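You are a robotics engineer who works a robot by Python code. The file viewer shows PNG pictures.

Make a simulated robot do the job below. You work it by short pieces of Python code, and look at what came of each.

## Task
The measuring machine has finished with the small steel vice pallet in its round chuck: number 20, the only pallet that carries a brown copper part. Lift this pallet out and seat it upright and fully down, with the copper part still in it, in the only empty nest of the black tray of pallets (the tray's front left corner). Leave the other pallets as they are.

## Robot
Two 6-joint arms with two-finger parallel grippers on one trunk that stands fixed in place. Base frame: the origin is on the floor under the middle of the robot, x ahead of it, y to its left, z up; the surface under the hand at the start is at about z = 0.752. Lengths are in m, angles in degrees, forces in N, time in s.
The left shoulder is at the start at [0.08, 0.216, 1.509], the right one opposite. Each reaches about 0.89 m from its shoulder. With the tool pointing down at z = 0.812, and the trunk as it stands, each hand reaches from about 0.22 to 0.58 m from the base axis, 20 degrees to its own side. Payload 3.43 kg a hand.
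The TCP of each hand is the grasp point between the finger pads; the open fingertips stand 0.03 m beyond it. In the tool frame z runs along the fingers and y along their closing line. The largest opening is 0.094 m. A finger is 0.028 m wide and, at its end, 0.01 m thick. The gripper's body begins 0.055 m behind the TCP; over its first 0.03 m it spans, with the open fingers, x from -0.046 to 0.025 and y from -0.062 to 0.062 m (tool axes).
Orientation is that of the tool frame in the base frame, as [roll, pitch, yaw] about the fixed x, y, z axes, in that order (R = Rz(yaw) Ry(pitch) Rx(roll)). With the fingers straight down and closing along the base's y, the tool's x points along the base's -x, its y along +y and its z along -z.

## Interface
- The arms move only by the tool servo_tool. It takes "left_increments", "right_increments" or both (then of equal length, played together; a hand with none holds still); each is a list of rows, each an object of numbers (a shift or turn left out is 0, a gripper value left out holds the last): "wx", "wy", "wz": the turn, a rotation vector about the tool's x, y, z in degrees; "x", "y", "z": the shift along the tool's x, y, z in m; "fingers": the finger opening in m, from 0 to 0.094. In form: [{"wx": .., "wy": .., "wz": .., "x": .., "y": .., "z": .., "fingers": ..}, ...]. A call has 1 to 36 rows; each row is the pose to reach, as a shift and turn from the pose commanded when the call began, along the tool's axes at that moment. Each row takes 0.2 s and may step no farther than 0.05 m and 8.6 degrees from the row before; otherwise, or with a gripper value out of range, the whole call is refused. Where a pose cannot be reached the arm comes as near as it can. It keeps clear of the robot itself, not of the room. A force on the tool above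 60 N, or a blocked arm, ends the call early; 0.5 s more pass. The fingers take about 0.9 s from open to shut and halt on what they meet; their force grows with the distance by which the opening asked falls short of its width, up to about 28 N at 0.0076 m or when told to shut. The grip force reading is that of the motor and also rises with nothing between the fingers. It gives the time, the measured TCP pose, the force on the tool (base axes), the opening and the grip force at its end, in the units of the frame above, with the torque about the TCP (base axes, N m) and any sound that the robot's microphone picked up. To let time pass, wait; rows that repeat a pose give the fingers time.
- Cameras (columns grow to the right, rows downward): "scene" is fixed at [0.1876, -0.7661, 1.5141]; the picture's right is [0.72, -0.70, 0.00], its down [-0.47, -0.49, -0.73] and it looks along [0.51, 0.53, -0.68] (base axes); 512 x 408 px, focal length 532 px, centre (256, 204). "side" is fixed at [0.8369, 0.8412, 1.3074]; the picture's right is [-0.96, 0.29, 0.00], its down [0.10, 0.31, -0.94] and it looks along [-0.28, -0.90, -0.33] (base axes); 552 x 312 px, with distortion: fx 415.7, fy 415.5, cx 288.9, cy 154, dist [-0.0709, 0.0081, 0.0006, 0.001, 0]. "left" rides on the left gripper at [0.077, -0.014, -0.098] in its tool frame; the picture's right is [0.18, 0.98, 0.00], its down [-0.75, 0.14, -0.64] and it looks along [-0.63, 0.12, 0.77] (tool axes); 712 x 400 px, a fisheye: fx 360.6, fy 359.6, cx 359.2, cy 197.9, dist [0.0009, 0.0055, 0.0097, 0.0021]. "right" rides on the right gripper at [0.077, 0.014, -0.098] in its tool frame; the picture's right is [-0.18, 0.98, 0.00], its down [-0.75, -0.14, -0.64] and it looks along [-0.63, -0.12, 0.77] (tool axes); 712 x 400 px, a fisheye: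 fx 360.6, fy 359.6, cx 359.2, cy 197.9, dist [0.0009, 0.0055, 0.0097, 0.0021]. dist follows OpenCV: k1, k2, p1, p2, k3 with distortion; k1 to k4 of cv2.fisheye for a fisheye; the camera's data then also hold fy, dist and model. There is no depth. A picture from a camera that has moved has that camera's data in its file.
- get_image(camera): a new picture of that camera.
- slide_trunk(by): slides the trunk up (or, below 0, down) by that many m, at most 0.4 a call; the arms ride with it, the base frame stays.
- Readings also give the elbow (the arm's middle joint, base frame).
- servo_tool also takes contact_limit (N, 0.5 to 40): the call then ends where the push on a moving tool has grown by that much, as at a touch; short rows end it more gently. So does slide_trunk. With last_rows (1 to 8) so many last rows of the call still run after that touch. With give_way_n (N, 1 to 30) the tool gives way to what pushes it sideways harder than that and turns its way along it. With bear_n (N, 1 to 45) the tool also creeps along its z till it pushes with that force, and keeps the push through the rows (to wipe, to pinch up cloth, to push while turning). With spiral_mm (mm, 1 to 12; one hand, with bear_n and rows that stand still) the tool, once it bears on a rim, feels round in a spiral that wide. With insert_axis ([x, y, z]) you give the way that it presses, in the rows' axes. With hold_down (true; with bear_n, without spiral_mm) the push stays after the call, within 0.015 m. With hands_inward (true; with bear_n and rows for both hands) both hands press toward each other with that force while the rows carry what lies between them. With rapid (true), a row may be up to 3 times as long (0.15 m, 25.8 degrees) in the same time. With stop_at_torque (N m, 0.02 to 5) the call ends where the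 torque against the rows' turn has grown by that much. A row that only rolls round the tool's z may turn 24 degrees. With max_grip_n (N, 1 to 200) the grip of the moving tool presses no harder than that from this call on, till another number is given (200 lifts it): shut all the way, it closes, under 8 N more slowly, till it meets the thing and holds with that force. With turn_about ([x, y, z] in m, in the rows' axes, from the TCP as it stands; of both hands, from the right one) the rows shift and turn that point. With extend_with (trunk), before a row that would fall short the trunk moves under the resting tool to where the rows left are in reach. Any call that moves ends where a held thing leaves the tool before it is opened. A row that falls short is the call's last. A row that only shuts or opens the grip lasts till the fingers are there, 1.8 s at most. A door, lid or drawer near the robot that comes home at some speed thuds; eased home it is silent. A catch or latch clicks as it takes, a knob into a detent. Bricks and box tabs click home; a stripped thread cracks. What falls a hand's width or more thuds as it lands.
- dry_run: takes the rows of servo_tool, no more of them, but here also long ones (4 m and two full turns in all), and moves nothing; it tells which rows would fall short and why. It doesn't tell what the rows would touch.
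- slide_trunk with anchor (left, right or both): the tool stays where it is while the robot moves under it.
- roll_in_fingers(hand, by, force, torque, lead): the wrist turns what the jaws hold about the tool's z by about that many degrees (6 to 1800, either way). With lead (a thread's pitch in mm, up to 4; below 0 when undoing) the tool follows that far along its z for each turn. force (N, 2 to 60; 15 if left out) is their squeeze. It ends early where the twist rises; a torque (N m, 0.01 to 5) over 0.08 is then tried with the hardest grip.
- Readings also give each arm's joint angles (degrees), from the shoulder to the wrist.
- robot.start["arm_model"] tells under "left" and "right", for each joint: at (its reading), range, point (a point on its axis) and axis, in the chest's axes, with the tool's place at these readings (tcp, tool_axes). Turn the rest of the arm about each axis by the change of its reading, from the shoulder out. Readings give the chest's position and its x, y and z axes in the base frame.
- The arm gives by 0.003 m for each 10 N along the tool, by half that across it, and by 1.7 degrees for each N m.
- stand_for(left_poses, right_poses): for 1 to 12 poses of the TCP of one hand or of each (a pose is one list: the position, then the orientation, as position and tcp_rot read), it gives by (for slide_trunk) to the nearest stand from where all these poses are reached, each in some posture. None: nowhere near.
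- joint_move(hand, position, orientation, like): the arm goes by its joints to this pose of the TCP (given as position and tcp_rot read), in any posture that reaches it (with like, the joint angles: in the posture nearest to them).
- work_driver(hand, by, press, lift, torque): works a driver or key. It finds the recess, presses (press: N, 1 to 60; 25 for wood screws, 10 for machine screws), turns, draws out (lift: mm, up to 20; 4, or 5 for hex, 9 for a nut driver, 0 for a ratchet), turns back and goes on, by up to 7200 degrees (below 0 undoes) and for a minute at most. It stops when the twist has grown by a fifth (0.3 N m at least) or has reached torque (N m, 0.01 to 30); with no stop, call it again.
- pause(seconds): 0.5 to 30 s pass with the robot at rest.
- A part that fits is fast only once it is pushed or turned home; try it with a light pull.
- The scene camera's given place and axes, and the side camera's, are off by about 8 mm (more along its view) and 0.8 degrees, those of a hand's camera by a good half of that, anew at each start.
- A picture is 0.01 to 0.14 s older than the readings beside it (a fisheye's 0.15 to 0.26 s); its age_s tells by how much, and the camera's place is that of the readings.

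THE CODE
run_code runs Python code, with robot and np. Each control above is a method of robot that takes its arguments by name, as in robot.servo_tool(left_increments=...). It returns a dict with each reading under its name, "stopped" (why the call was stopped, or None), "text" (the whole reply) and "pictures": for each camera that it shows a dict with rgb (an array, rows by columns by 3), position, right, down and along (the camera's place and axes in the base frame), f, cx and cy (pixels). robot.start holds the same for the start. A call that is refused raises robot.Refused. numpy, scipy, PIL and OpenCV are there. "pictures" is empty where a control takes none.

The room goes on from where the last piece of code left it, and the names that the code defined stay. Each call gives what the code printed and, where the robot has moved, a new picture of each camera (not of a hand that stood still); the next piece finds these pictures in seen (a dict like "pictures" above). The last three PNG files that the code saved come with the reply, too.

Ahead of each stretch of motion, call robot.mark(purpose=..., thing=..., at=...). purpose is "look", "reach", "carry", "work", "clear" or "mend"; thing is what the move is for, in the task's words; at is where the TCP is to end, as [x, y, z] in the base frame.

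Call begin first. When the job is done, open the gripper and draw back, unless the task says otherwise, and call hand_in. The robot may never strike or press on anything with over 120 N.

Request:
begin()

```text
The code runs in /workdir/runs/start0.
time: 0.0
left_position: [0.5457, 0.4341, 1.0767]
left_tcp_rot: [-180.0, 0.0, 180.0]
left_wrist_force: [1.0, 0.1, 1.1]
left_torque: [-0.01, -0.01, 0.03]
left_opening: 0.0938
left_grip_force: 0.0
left_joint angles: [25.2, 28.1, 0.0, 82.4, 0.0, -110.5, -25.2]
left_elbow: [0.2654, 0.3029, 1.205]
right_position: [0.6824, -0.2149, 1.1631]
right_tcp_rot: [180.0, 0.0, -180.0]
right_wrist_force: [0.5, 0.9, 0.2]
right_torque: [-0.02, 0.01, -0.01]
right_opening: 0.0939
right_grip_force: 0.1
right_joint angles: [0.0, 47.4, 0.0, 63.2, 0.0, -110.6, 0.0]
right_elbow: [0.3707, -0.2148, 1.2894]
trunk travel left (down, up): [-0.84, 0.0]
chest position: [0.001, -0.0001, 1.5084]
chest axes: [[1.0, 0.0, -0.0003], [0.0, 1.0, 0.0], [0.0003, 0.0, 1.0]]
at 0 s; pictures: scene, right, left, side
```

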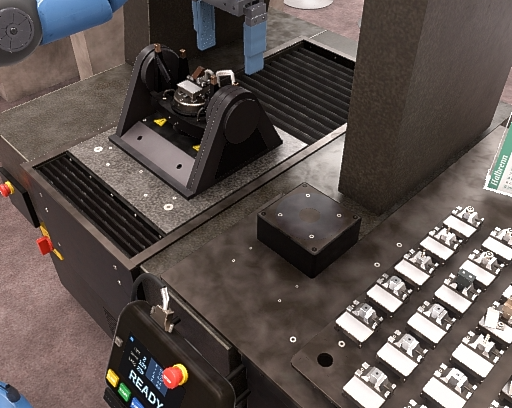

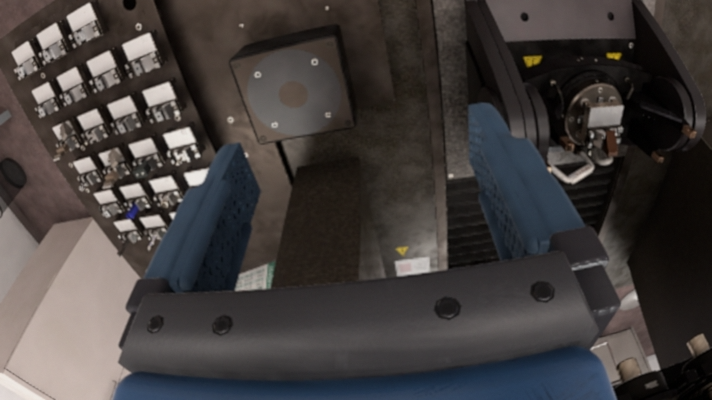

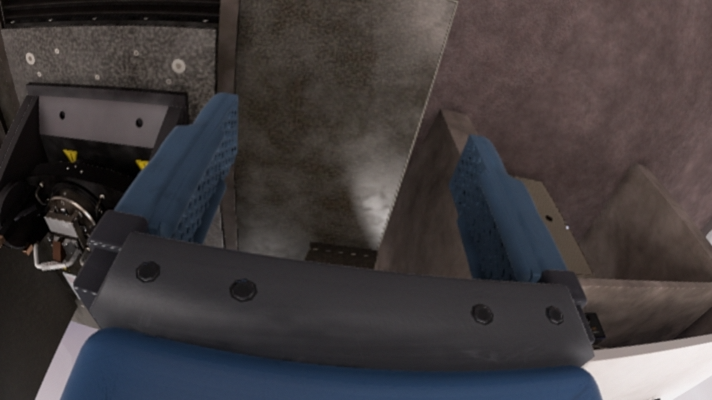

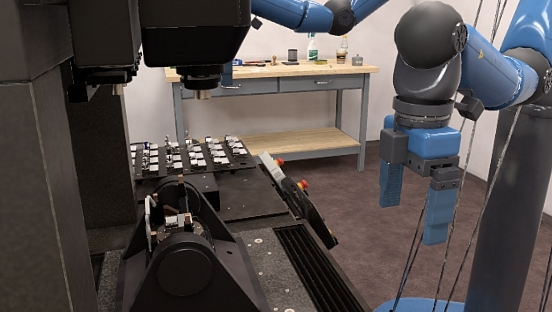

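```python
import cv2, os
from PIL import Image
print(os.getcwd())
print(robot.start.keys())
print(robot.start['arm_model'])
P=robot.start['pictures']
for k,p in P.items():
    print(k,{a:b for a,b in p.items() if a!='rgb'})
    Image.fromarray(p['rgb']).save(f'{k}0.png')
def crop(p,box,s,name):
    im=Image.fromarray(p['rgb']).crop(box); im=im.resize((im.width*s,im.height*s),Image.BICUBIC); im.save(name)
crop(P['scene'],(0,0,512,408),3,'a.png')
crop(P['right'],(0,0,712,400),2,'b.png')
crop(P['side'],(0,0,552,312),3,'c.png')
```

```text
/workdir/runs/start0
dict_keys(['stopped', 'text', 'time', 'left_position', 'left_tcp_rot', 'left_wrist_force', 'left_torque', 'left_opening', 'left_grip_force', 'left_joint angles', 'left_elbow', 'right_position', 'right_tcp_rot', 'right_wrist_force', 'right_torque', 'right_opening', 'right_grip_force', 'right_joint angles', 'right_elbow', 'trunk travel left (down, up)', 'chest position', 'chest axes', 'pictures', 'arm_model'])
{'left': {'at': [25.2, 28.1, 0.0, 82.42, -0.01, -110.48, -25.21], 'range': [[-107.0, 107.0], [-66.0, 124.0], [0.0, 0.0], [2.0, 147.0], [-164.0, 164.0], [-115.0, 115.0], [-172.0, 172.0]], 'point': [[0.0795, 0.2156, 0.1021], [0.0795, 0.2156, 0.0002], [0.1259, 0.2374, -0.0957], [0.2636, 0.3022, -0.302], [0.3615, 0.3482, -0.301], [0.5445, 0.4344, -0.2252], [0.5445, 0.4344, -0.2952]], 'axis': [[-0.0003, 0.0, 1.0], [0.4259, -0.9048, 0.0001], [0.0, 0.0, 0.0], [0.4259, -0.9048, 0.0001], [-0.8473, -0.3988, -0.3508], [0.4259, -0.9048, -0.0001], [-0.0008, -0.0005, 1.0]], 'slides': [False, False, False, False, False, False, False], 'tcp': [0.5446, 0.4345, -0.4302], 'tool_axes': [[-1.0, 0.0001, -0.0008], [0.0001, 1.0, 0.0005], [0.0008, 0.0005, -1.0]]}, 'right': {'at': [0.0, 47.39, 0.0, 63.21, 0.0, -110.6, 0.02], 'range': [[-107.0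, 107.0], [-66.0, 124.0], [0.0, 0.0], [2.0, 147.0], [-164.0, 164.0], [-115.0, 115.0], [-172.0, 172.0]], 'point': [[0.0795, -0.2157, 0.1021], [0.0795, -0.2157, 0.0002], [0.1596, -0.2157, -0.0734], [0.3714, -0.2157, -0.2178], [0.4795, -0.2157, -0.2167], [0.6817, -0.2157, -0.1406], [0.6817, -0.2157, -0.2106]], 'axis': [[0.0003, 0.0, -1.0], [0.0, -1.0, 0.0], [0.0, 0.0, 0.0], [0.0, -1.0, 0.0], [0.9359, 0.0, 0.3522], [0.0, -1.0, -0.0001], [0.0003, 0.0001, -1.0]], 'slides': [False, False, False, False, False, False, False], 'tcp': [0.6817, -0.2157, -0.3456], 'tool_axes': [[-1.0, 0.0004, -0.0003], [0.0004, 1.0, 0.0001], [0.0003, 0.0001, -1.0]]}}
scene {'position': array([ 0.1876, -0.7661,  1.5141]), 'right': array([ 0.7187, -0.6953,  0.    ]), 'down': array([-0.4717, -0.4876, -0.7347]), 'along': array([ 0.5109,  0.5281, -0.6784]), 'f': 531.7, 'cx': 256.0, 'cy': 204.0, 'age_s': 0.125}
right {'position': array([ 0.6052, -0.2013,  1.2598]), 'right': array([ 0.1831,  0.9831, -0.0016]), 'down': array([ 0.7535, -0.1393,  0.6424]), 'along': array([ 0.6313, -0.1188, -0.7664]), 'f': 360.6, 'cx': 359.2, 'cy': 197.9, 'fy': 359.6, 'dist': array([0.0009, 0.0055, 0.0097, 0.0021]), 'model': 'fisheye', 'age_s': 0.205}
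left {'position': array([0.4681, 0.4215, 1.1746]), 'right': array([-1.845e-01,  9.828e-01,  9.000e-04]), 'down': array([0.7529, 0.1407, 0.6429]), 'along': array([ 0.6317,  0.1193, -0.7659]), 'f': 360.6, 'cx': 359.2, 'cy': 197.9, 'fy': 359.6, 'dist': array([0.0009, 0.0055, 0.0097, 0.0021]), 'model': 'fisheye', 'age_s': 0.175}
side {'position': array([0.8369, 0.8412, 1.3074]), 'right': array([-0.9558,  0.2941,  0.    ]), 'down': array([ 0.0965,  0.3134, -0.9447]), 'along': array([-0.2778, -0.9029, -0.3279]), 'f': 415.7, 'cx': 288.9, 'cy': 154.0, 'fy': 415.5, 'dist': array([-0.0709,  0.0081,  0.0006,  0.001 ,  0.    ]), 'model': 'radial', 'age_s': 0.118}
at 0 s; pictures: a.png, b.png, c.png
```

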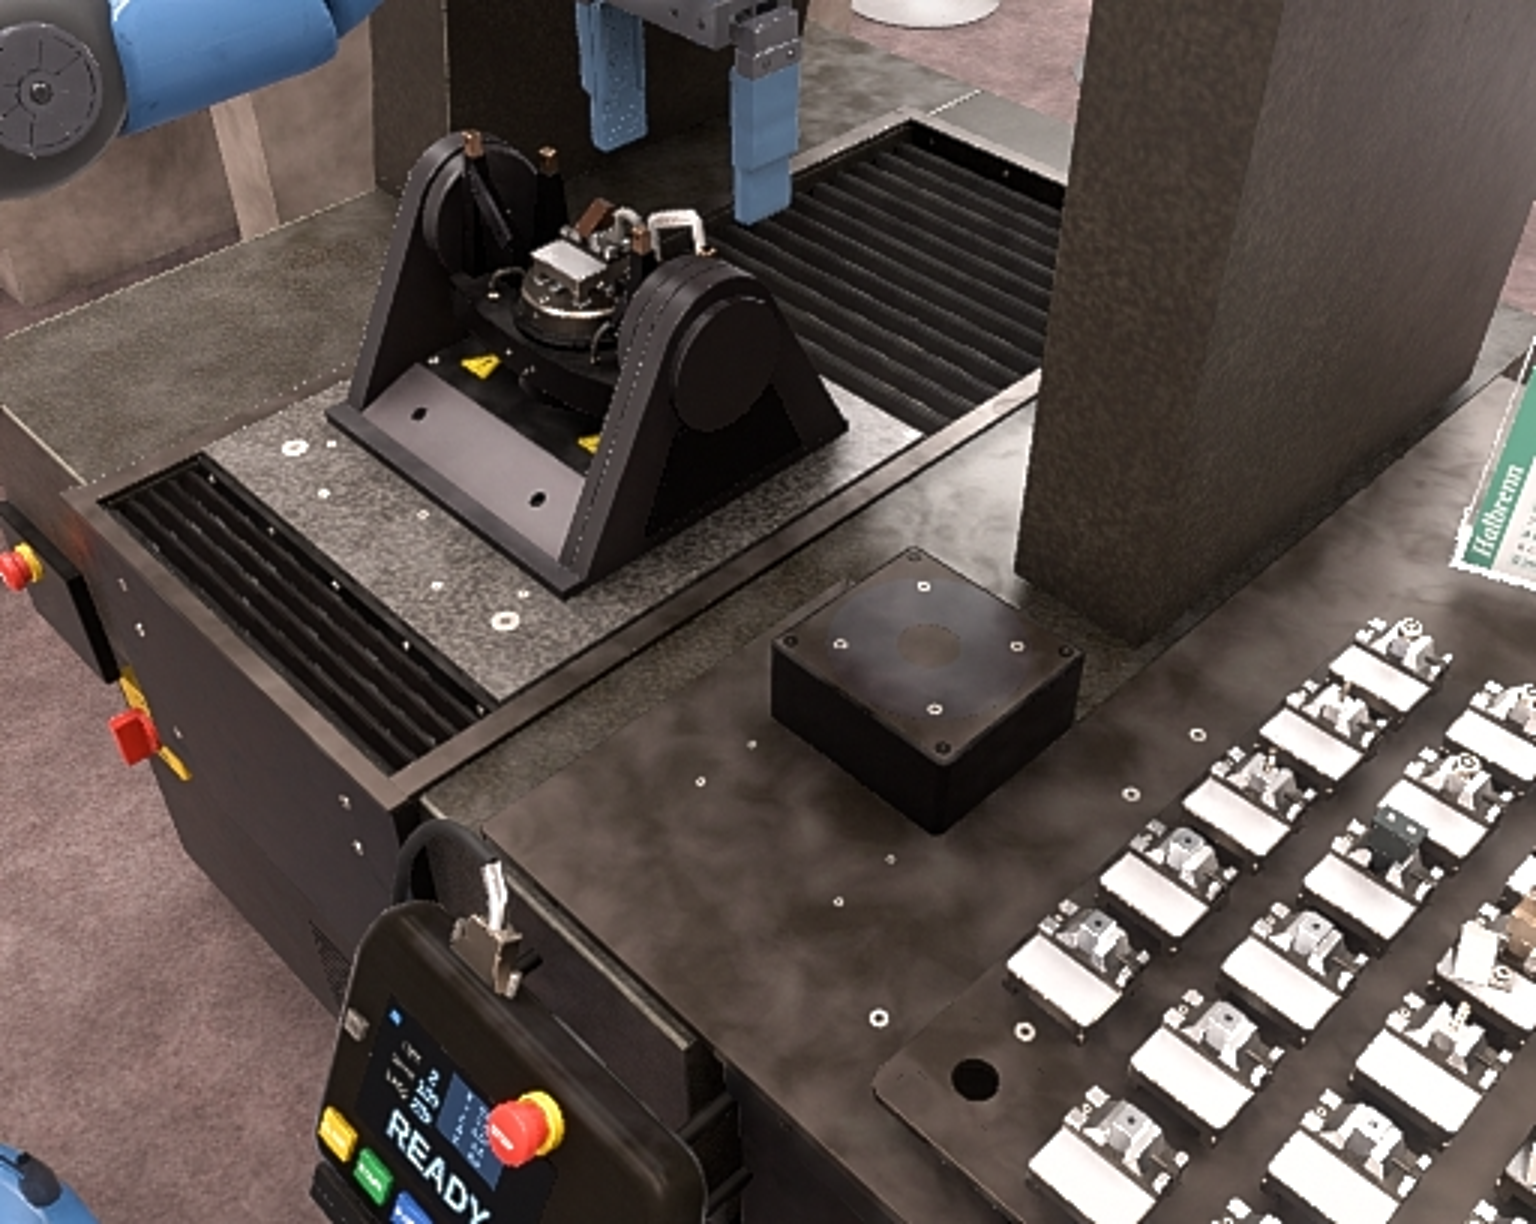

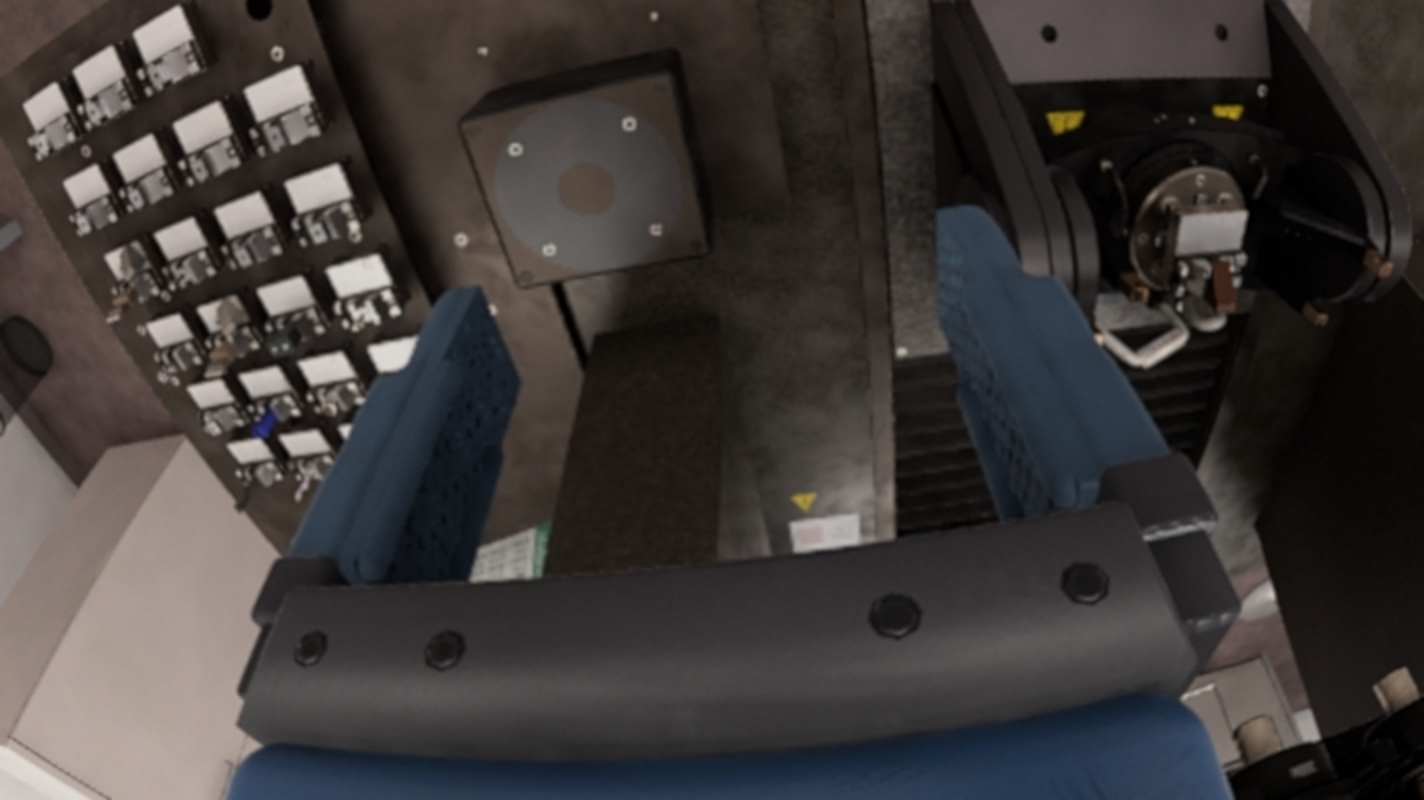

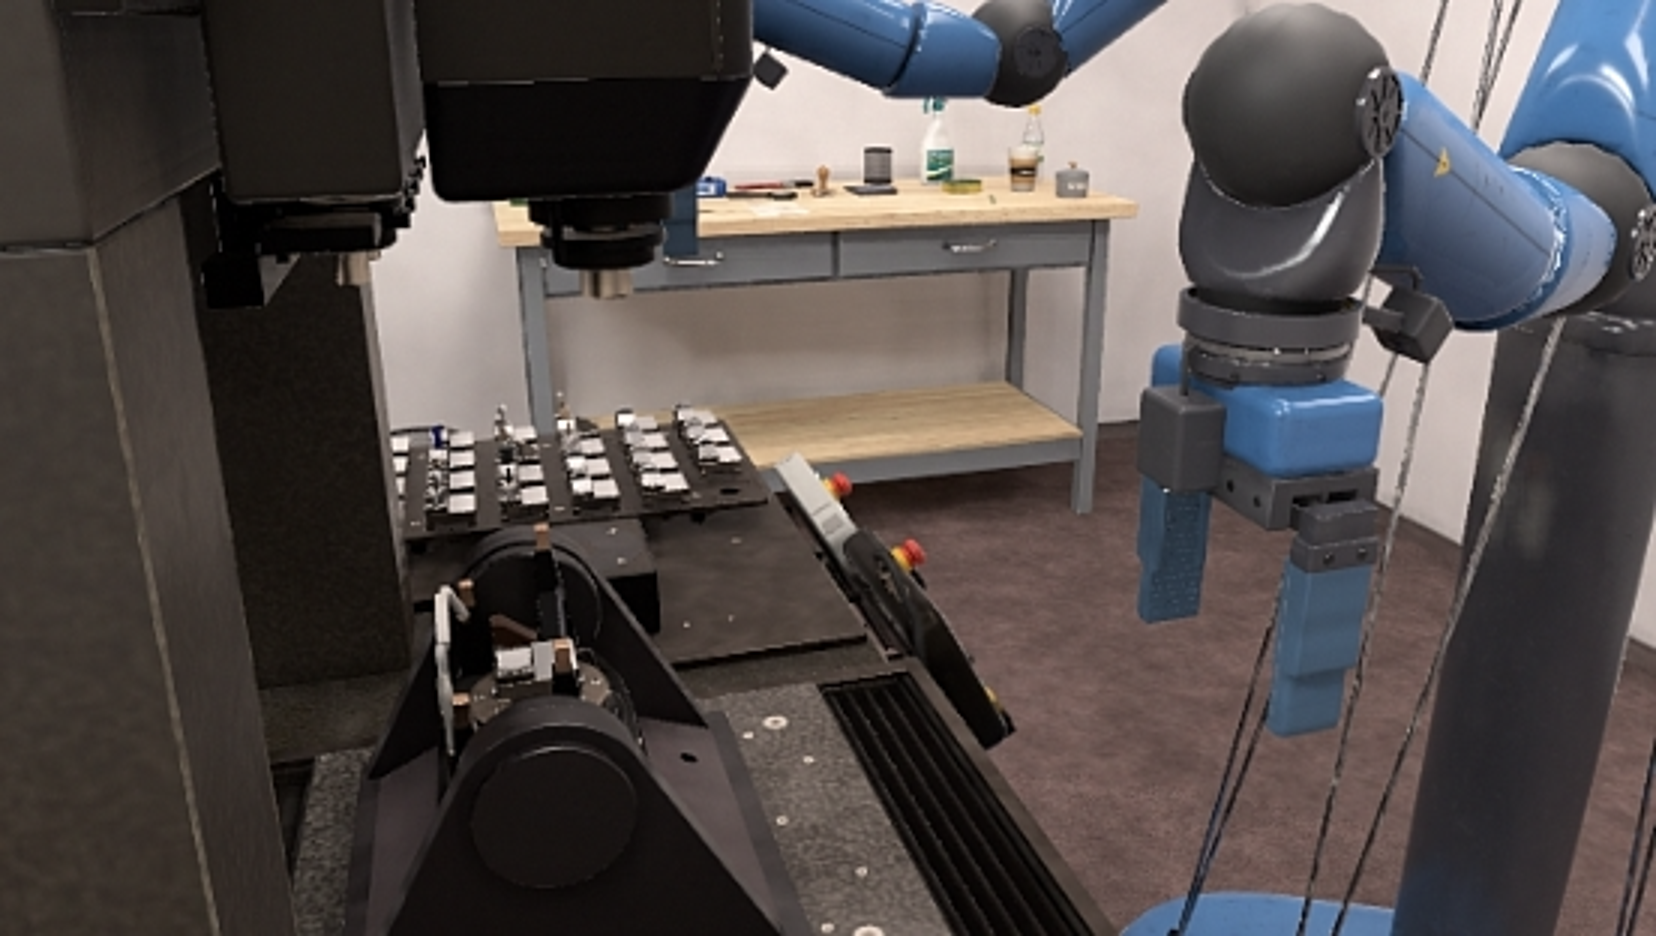

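```python
from scipy.spatial.transform import Rotation as Rot
def ray(p,u,v):
    fx=p['f']; fy=p.get('fy',fx)
    K=np.array([[fx,0,p['cx']],[0,fy,p['cy']],[0,0,1.]])
    pt=np.array([[[u,v]]],float)
    m=p.get('model')
    if m=='fisheye':
        xd=(u-p['cx'])/fx; yd=(v-p['cy'])/fy; td=np.hypot(xd,yd); k=p['dist']; t=td
        for _ in range(30):
            t-= (t*(1+k[0]*t**2+k[1]*t**4+k[2]*t**6+k[3]*t**8)-td)/(1+3*k[0]*t**2+5*k[1]*t**4+7*k[2]*t**6+9*k[3]*t**8)
        c=np.array([np.sin(t)*xd/max(td,1e-9),np.sin(t)*yd/max(td,1e-9),np.cos(t)])
    elif m=='radial':
        x,y=cv2.undistortPoints(pt,K,np.array(p['dist']))[0,0]; c=np.array([x,y,1])
    else: c=np.array([(u-p['cx'])/fx,(v-p['cy'])/fy,1])
    d=c[0]*np.array(p['right'])+c[1]*np.array(p['down'])+c[2]*np.array(p['along'])
    return np.array(p['position']),d/np.linalg.norm(d)
def proj(p,X):
    X=np.atleast_2d(X)-np.array(p['position'])
    c=np.stack([X@p['right'],X@p['down'],X@p['along']],1)
    fx=p['f']; fy=p.get('fy',fx); m=p.get('model')
    if m=='fisheye':
        r=np.hypot(c[:,0],c[:,1]); t=np.arctan2(r,c[:,2]); k=p['dist']
        td=t*(1+k[0]*t**2+k[1]*t**4+k[2]*t**6+k[3]*t**8)
        x=td*c[:,0]/r; y=td*c[:,1]/r
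    else:
        x=c[:,0]/c[:,2]; y=c[:,1]/c[:,2]
        if m=='radial':
            k1,k2,p1,p2,k3=p['dist']; r2=x*x+y*y; s=1+k1*r2+k2*r2**2+k3*r2**3
            x,y=x*s+2*p1*x*y+p2*(r2+2*x*x), y*s+p1*(r2+2*y*y)+2*p2*x*y
    return np.stack([fx*x+p['cx'],fy*y+p['cy']],1)
def tri(obs):
    A=np.zeros((3,3)); b=np.zeros(3)
    for p,u,v in obs:
        o,d=ray(p,u,v); M=np.eye(3)-np.outer(d,d); A+=M; b+=M@o
    X=np.linalg.solve(A,b)
    return X.round(4),[ (proj(p,X)[0]-[u,v]).round(1) for p,u,v in obs]
def onz(p,u,v,z):
    o,d=ray(p,u,v); return (o+d*(z-o[2])/d[2]).round(4)
def cropg(p,box,s,name,gamma=0.7,step=10,pts=None,lines=None):
    rgb=p['rgb'] if isinstance(p,dict) else p
    a=(255*(np.clip(rgb,0,255)/255.)**gamma).astype(np.uint8)
    im=Image.fromarray(a).crop(box); im=np.array(im.resize((im.width*s,im.height*s),Image.BICUBIC))
    H,W=im.shape[:2]
    for u in range((box[0]//step+1)*step,box[2],step):
        x=int((u-box[0]+.5)*s); cv2.line(im,(x,0),(x,8),(0,255,0),1); cv2.putText(im,str(u),(x-12,20),0,.38,(0,255,0),1)
        for v in range((box[1]//step+1)*step,box[3],step):
            cv2.circle(im,(x,int((v-box[1]+.5)*s)),1,(0,255,0),-1)
    for v in range((box[1]//step+1)*step,box[3],step):
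        y=int((v-box[1]+.5)*s); cv2.line(im,(0,y),(8,y),(0,255,0),1); cv2.putText(im,str(v),(10,y+4),0,.38,(0,255,0),1)
    f=lambda q:(int((q[0]-box[0]+.5)*s),int((q[1]-box[1]+.5)*s))
    if pts is not None:
        for q in proj(p,np.array(pts)): cv2.drawMarker(im,f(q),(255,0,0),cv2.MARKER_CROSS,10,1)
    if lines is not None:
        for L in lines:
            q=proj(p,np.array(L))
            for i in range(len(q)-1): cv2.line(im,f(q[i]),f(q[i+1]),(255,0,0),1)
    Image.fromarray(im).save(name)
def avg(cam,n=8):
    ps=[robot.get_image(camera=cam)['pictures'][cam] for _ in range(n)]
    p=dict(ps[-1]); p['rgb']=np.mean([q['rgb'].astype(float) for q in ps],0); return p
A={k:avg(k,6) for k in P}
cropg(A['scene'],(140,30,260,140),10,'a.png')
cropg(A['right'],(535,65,675,195),9,'b.png')
cropg(A['side'],(125,160,235,260),11,'c.png')
```

```text
at 0 s; pictures: a.png, b.png, c.png
```

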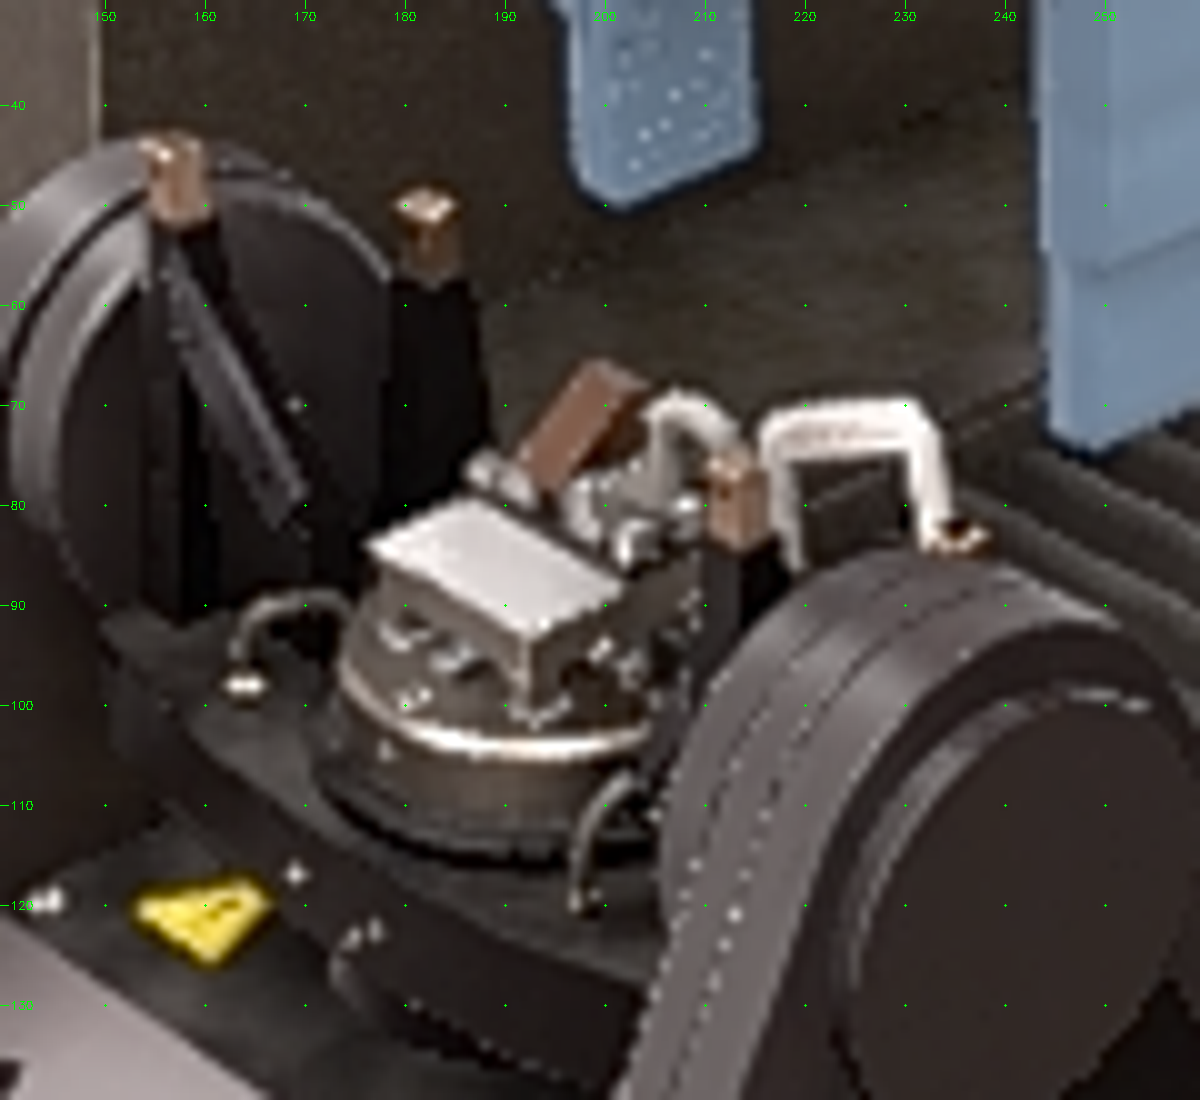

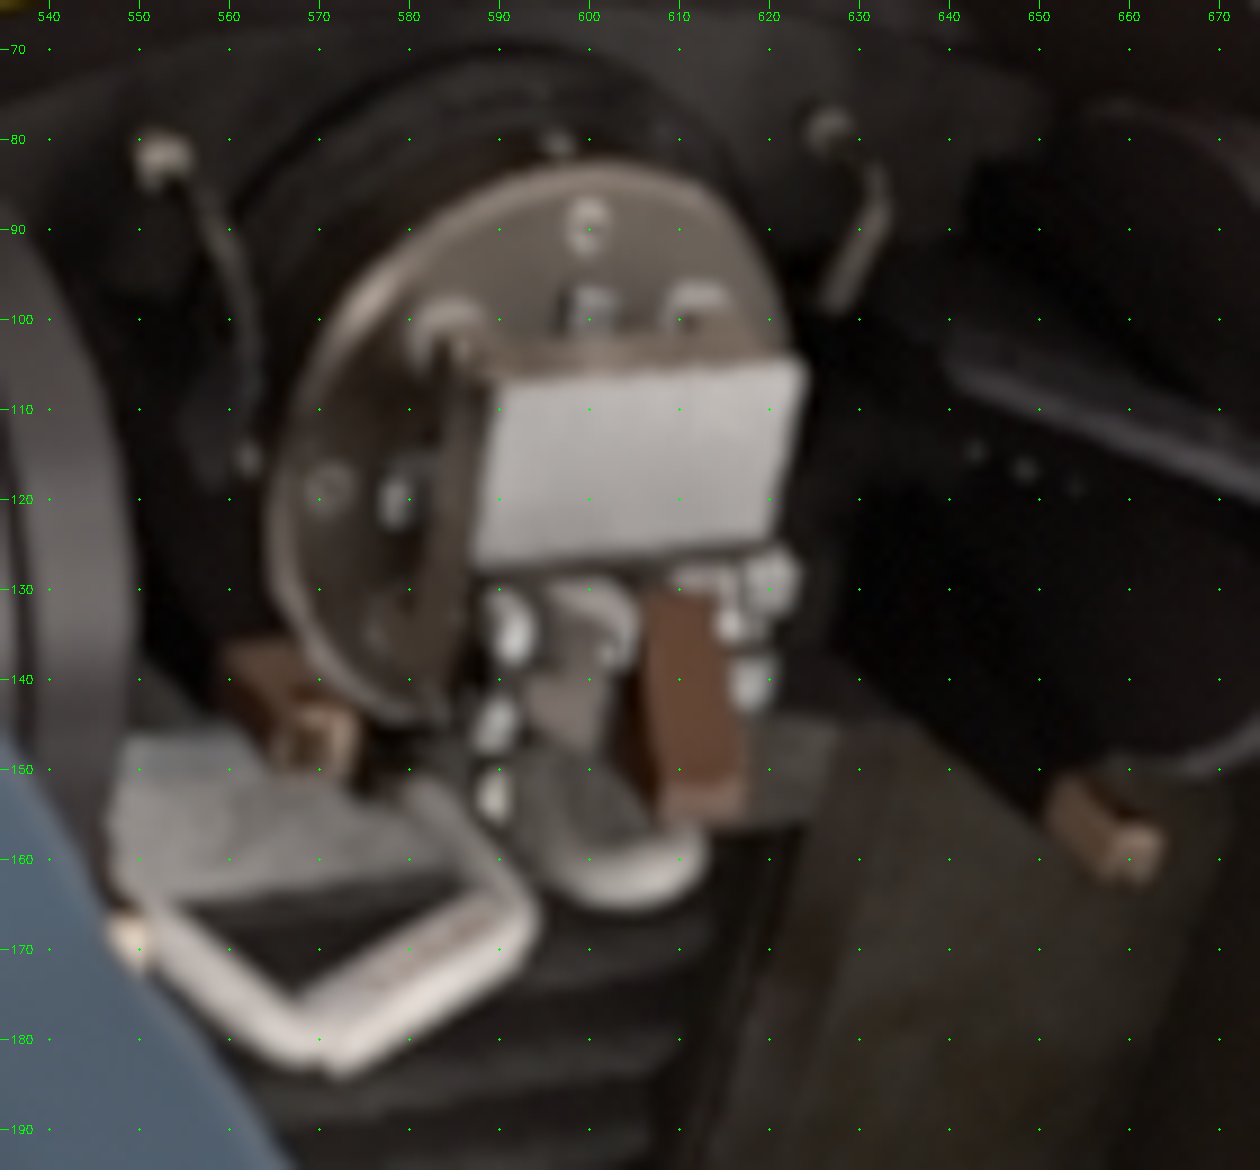

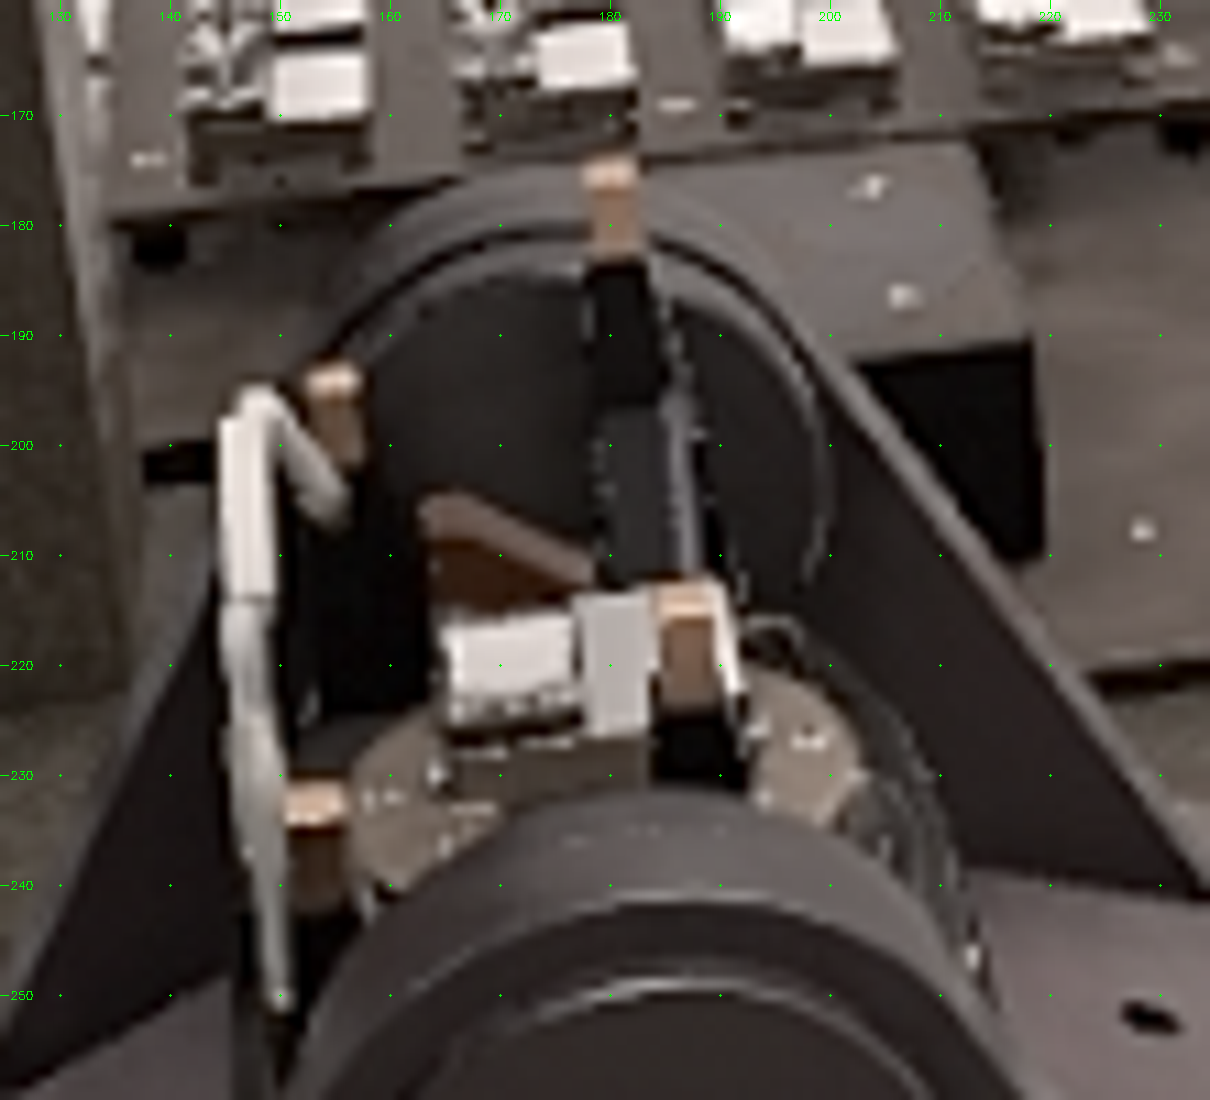

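```python
cropg(A['left'],(0,160,120,290),9,'a.png')
cropg(A['scene'],(285,270,455,408),8,'b.png')
cropg(A['right'],(50,0,200,125),9,'c.png')
S,R0,L0,D=A['scene'],A['right'],A['left'],A['side']
for n,o in dict(FR=[(S,192.3,93.2),(R0,590,107)],FL=[(S,176,84),(R0,624,104.5)],BL=[(S,186,79),(R0,620,124.5)],BR=[(S,202,88.3),(R0,587,127.7)],
   cu=[(S,201.5,67),(R0,612.5,153.5),(D,164,206.5)],
   postFR=[(S,213,76),(R0,570,146.5),(D,180,175)],postFL=[(S,156.5,44.3),(R0,692.5,134),(D,186.5,214)],postBL=[(S,182,50),(R0,660,159),(D,153,232.5)],postBR=[(S,235.3,83),(R0,548.5,169),(D,154.5,193.7)]).items(): print(n,tri(o))
```

```text
FR (array([0.7932, 0.0447, 0.914 ]), [array([ 4. , -0.8]), array([ 3.7, -6. ])])
FL (array([0.796 , 0.1039, 0.9094]), [array([ 4.5, -0.2]), array([ 4.7, -5.8])])
BL (array([0.8194, 0.0968, 0.9168]), [array([ 4.5, -0.8]), array([ 4.2, -6.3])])
BR (array([0.8183, 0.0416, 0.9183]), [array([ 4. , -1.2]), array([ 3.3, -6.5])])
cu (array([0.8503, 0.0752, 0.9433]), [array([ 5.1, -0.9]), array([ 4.6, -1.9]), array([3.3, 1.2])])
postFR (array([ 0.8116, -0.011 ,  0.9717]), [array([ 5.5, -1.3]), array([ 4.9, -2.1]), array([3.3, 1.2])])
postFL (array([0.812 , 0.1801, 0.9727]), [array([ 5.8, -0.9]), array([ 5. , -2.8]), array([3.6, 1.7])])
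postBL (array([0.8718, 0.1703, 0.9411]), [array([ 5.3, -0.5]), array([ 4.9, -2. ]), array([3.4, 1.4])])
postBR (array([ 0.8686, -0.013 ,  0.9342]), [array([ 4.8, -1.5]), array([ 3.8, -1.5]), array([3.3, 1.3])])
at 0 s; pictures: a.png, b.png, c.png
```

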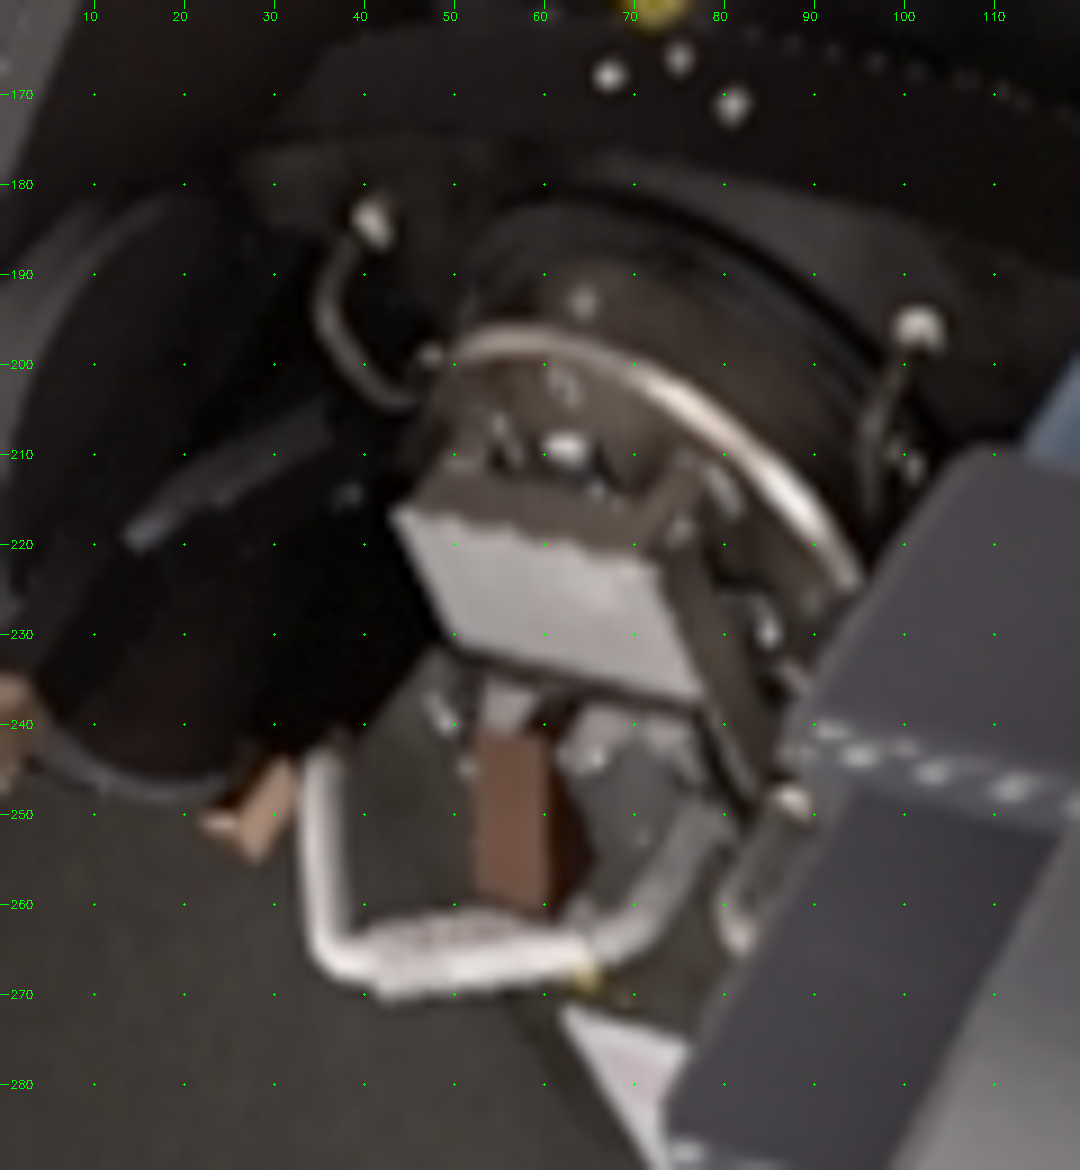

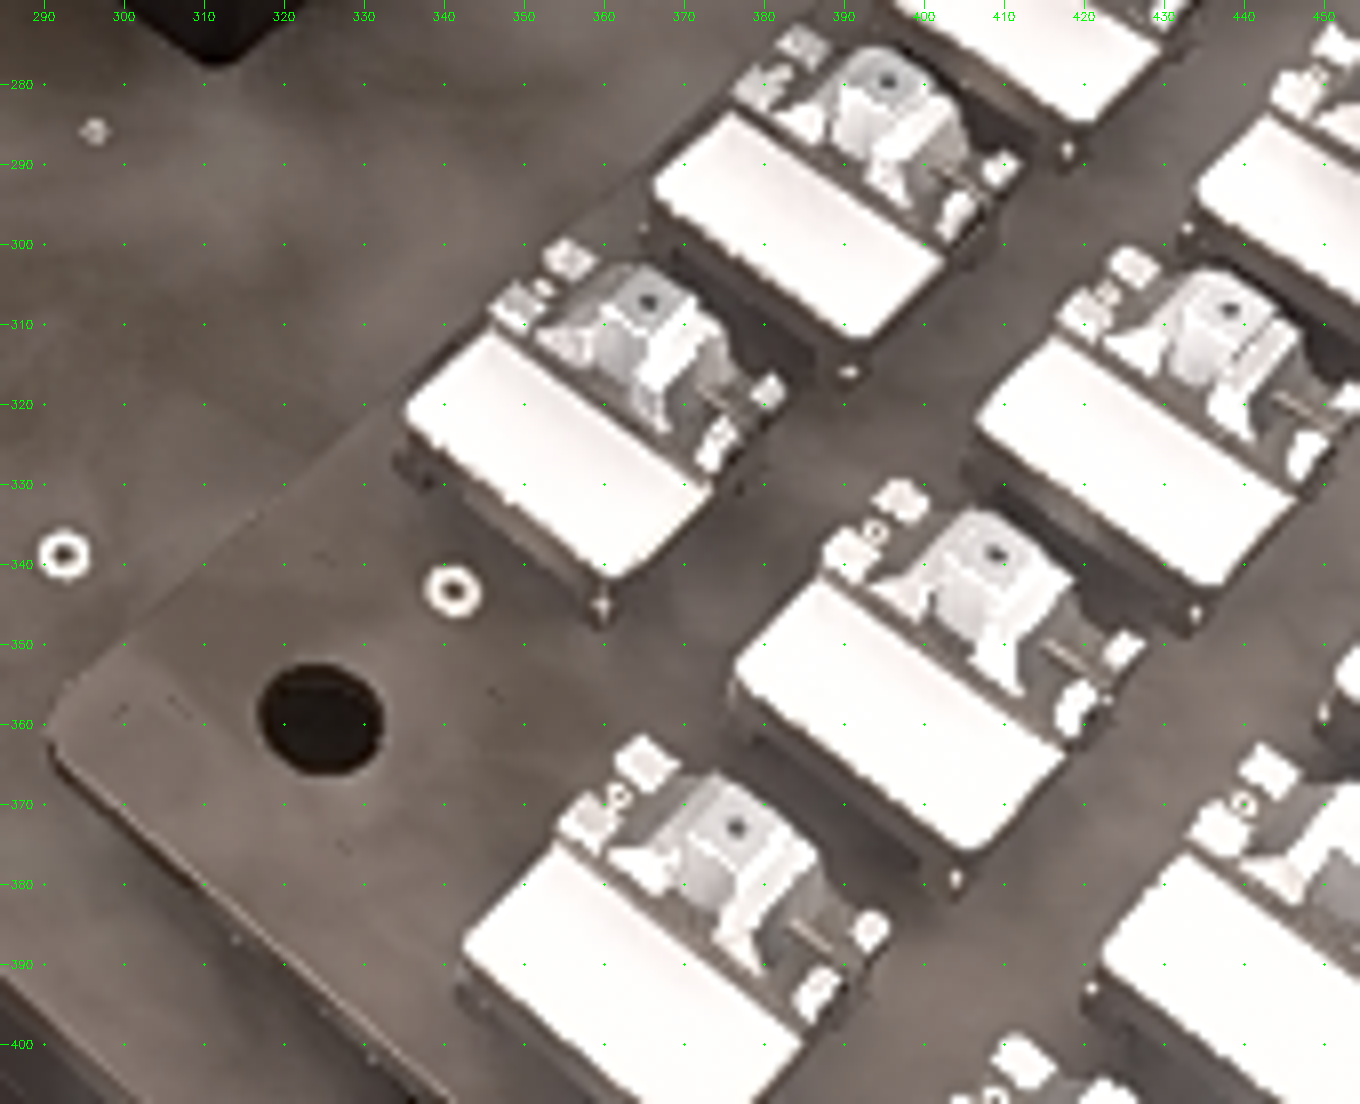

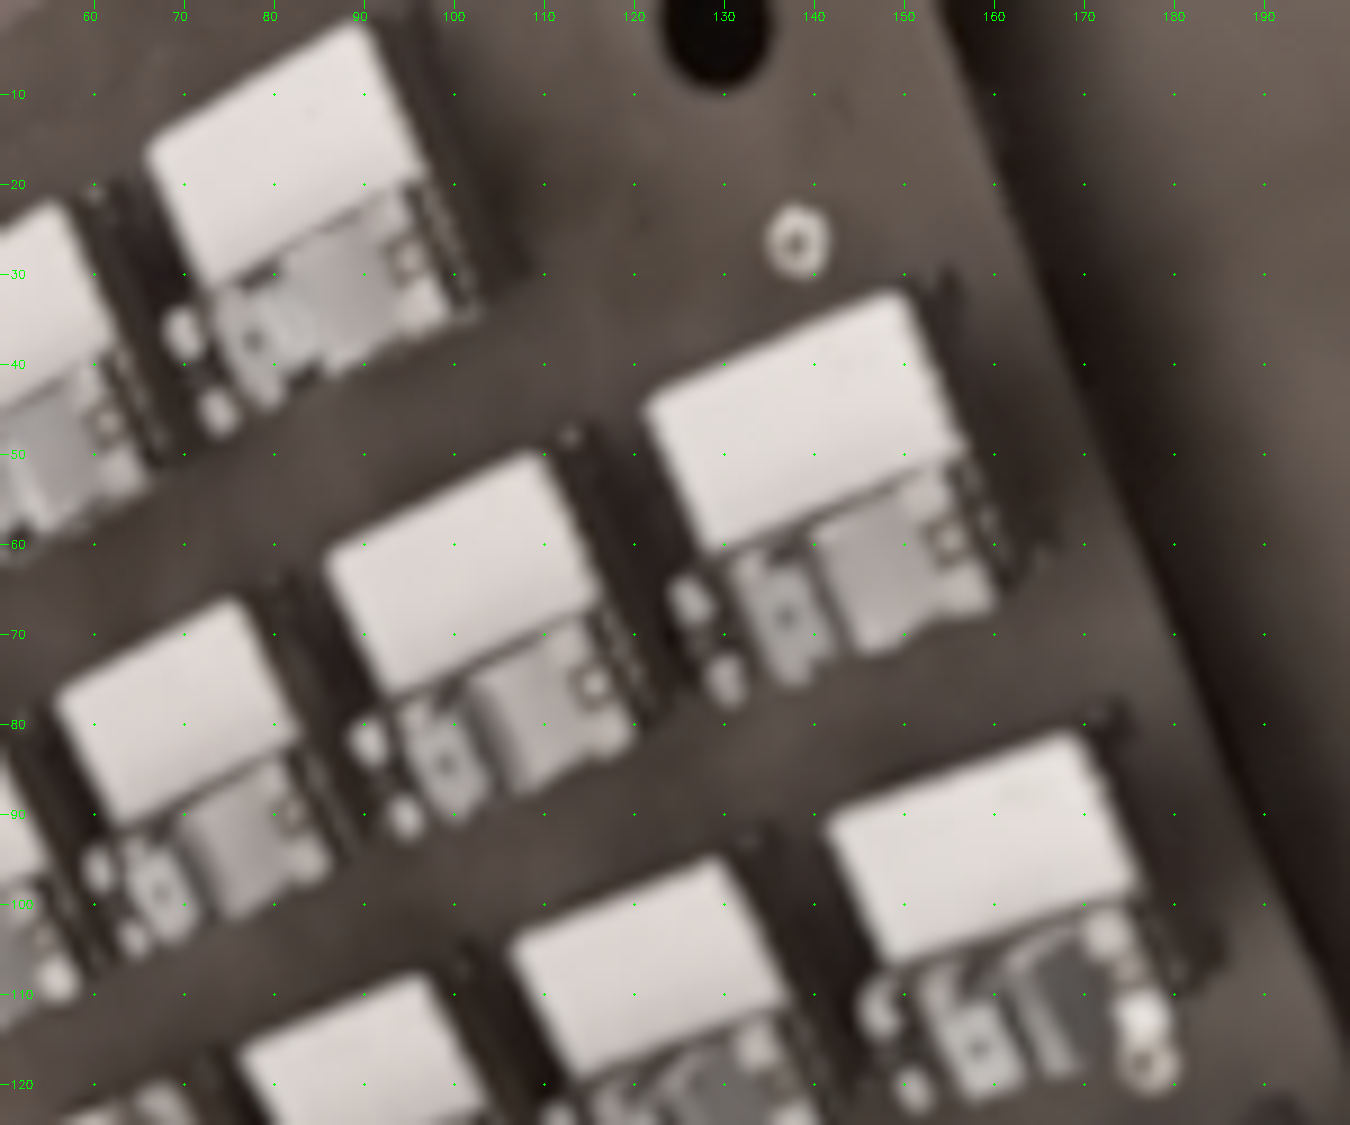

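```python
cropg(S,(80,110,240,240),8,'a.png')
cropg(S,(220,170,420,320),7,'b.png')
cropg(R0,(210,0,380,170),7,'c.png')
```

```text
at 0 s; pictures: a.png, b.png, c.png
```

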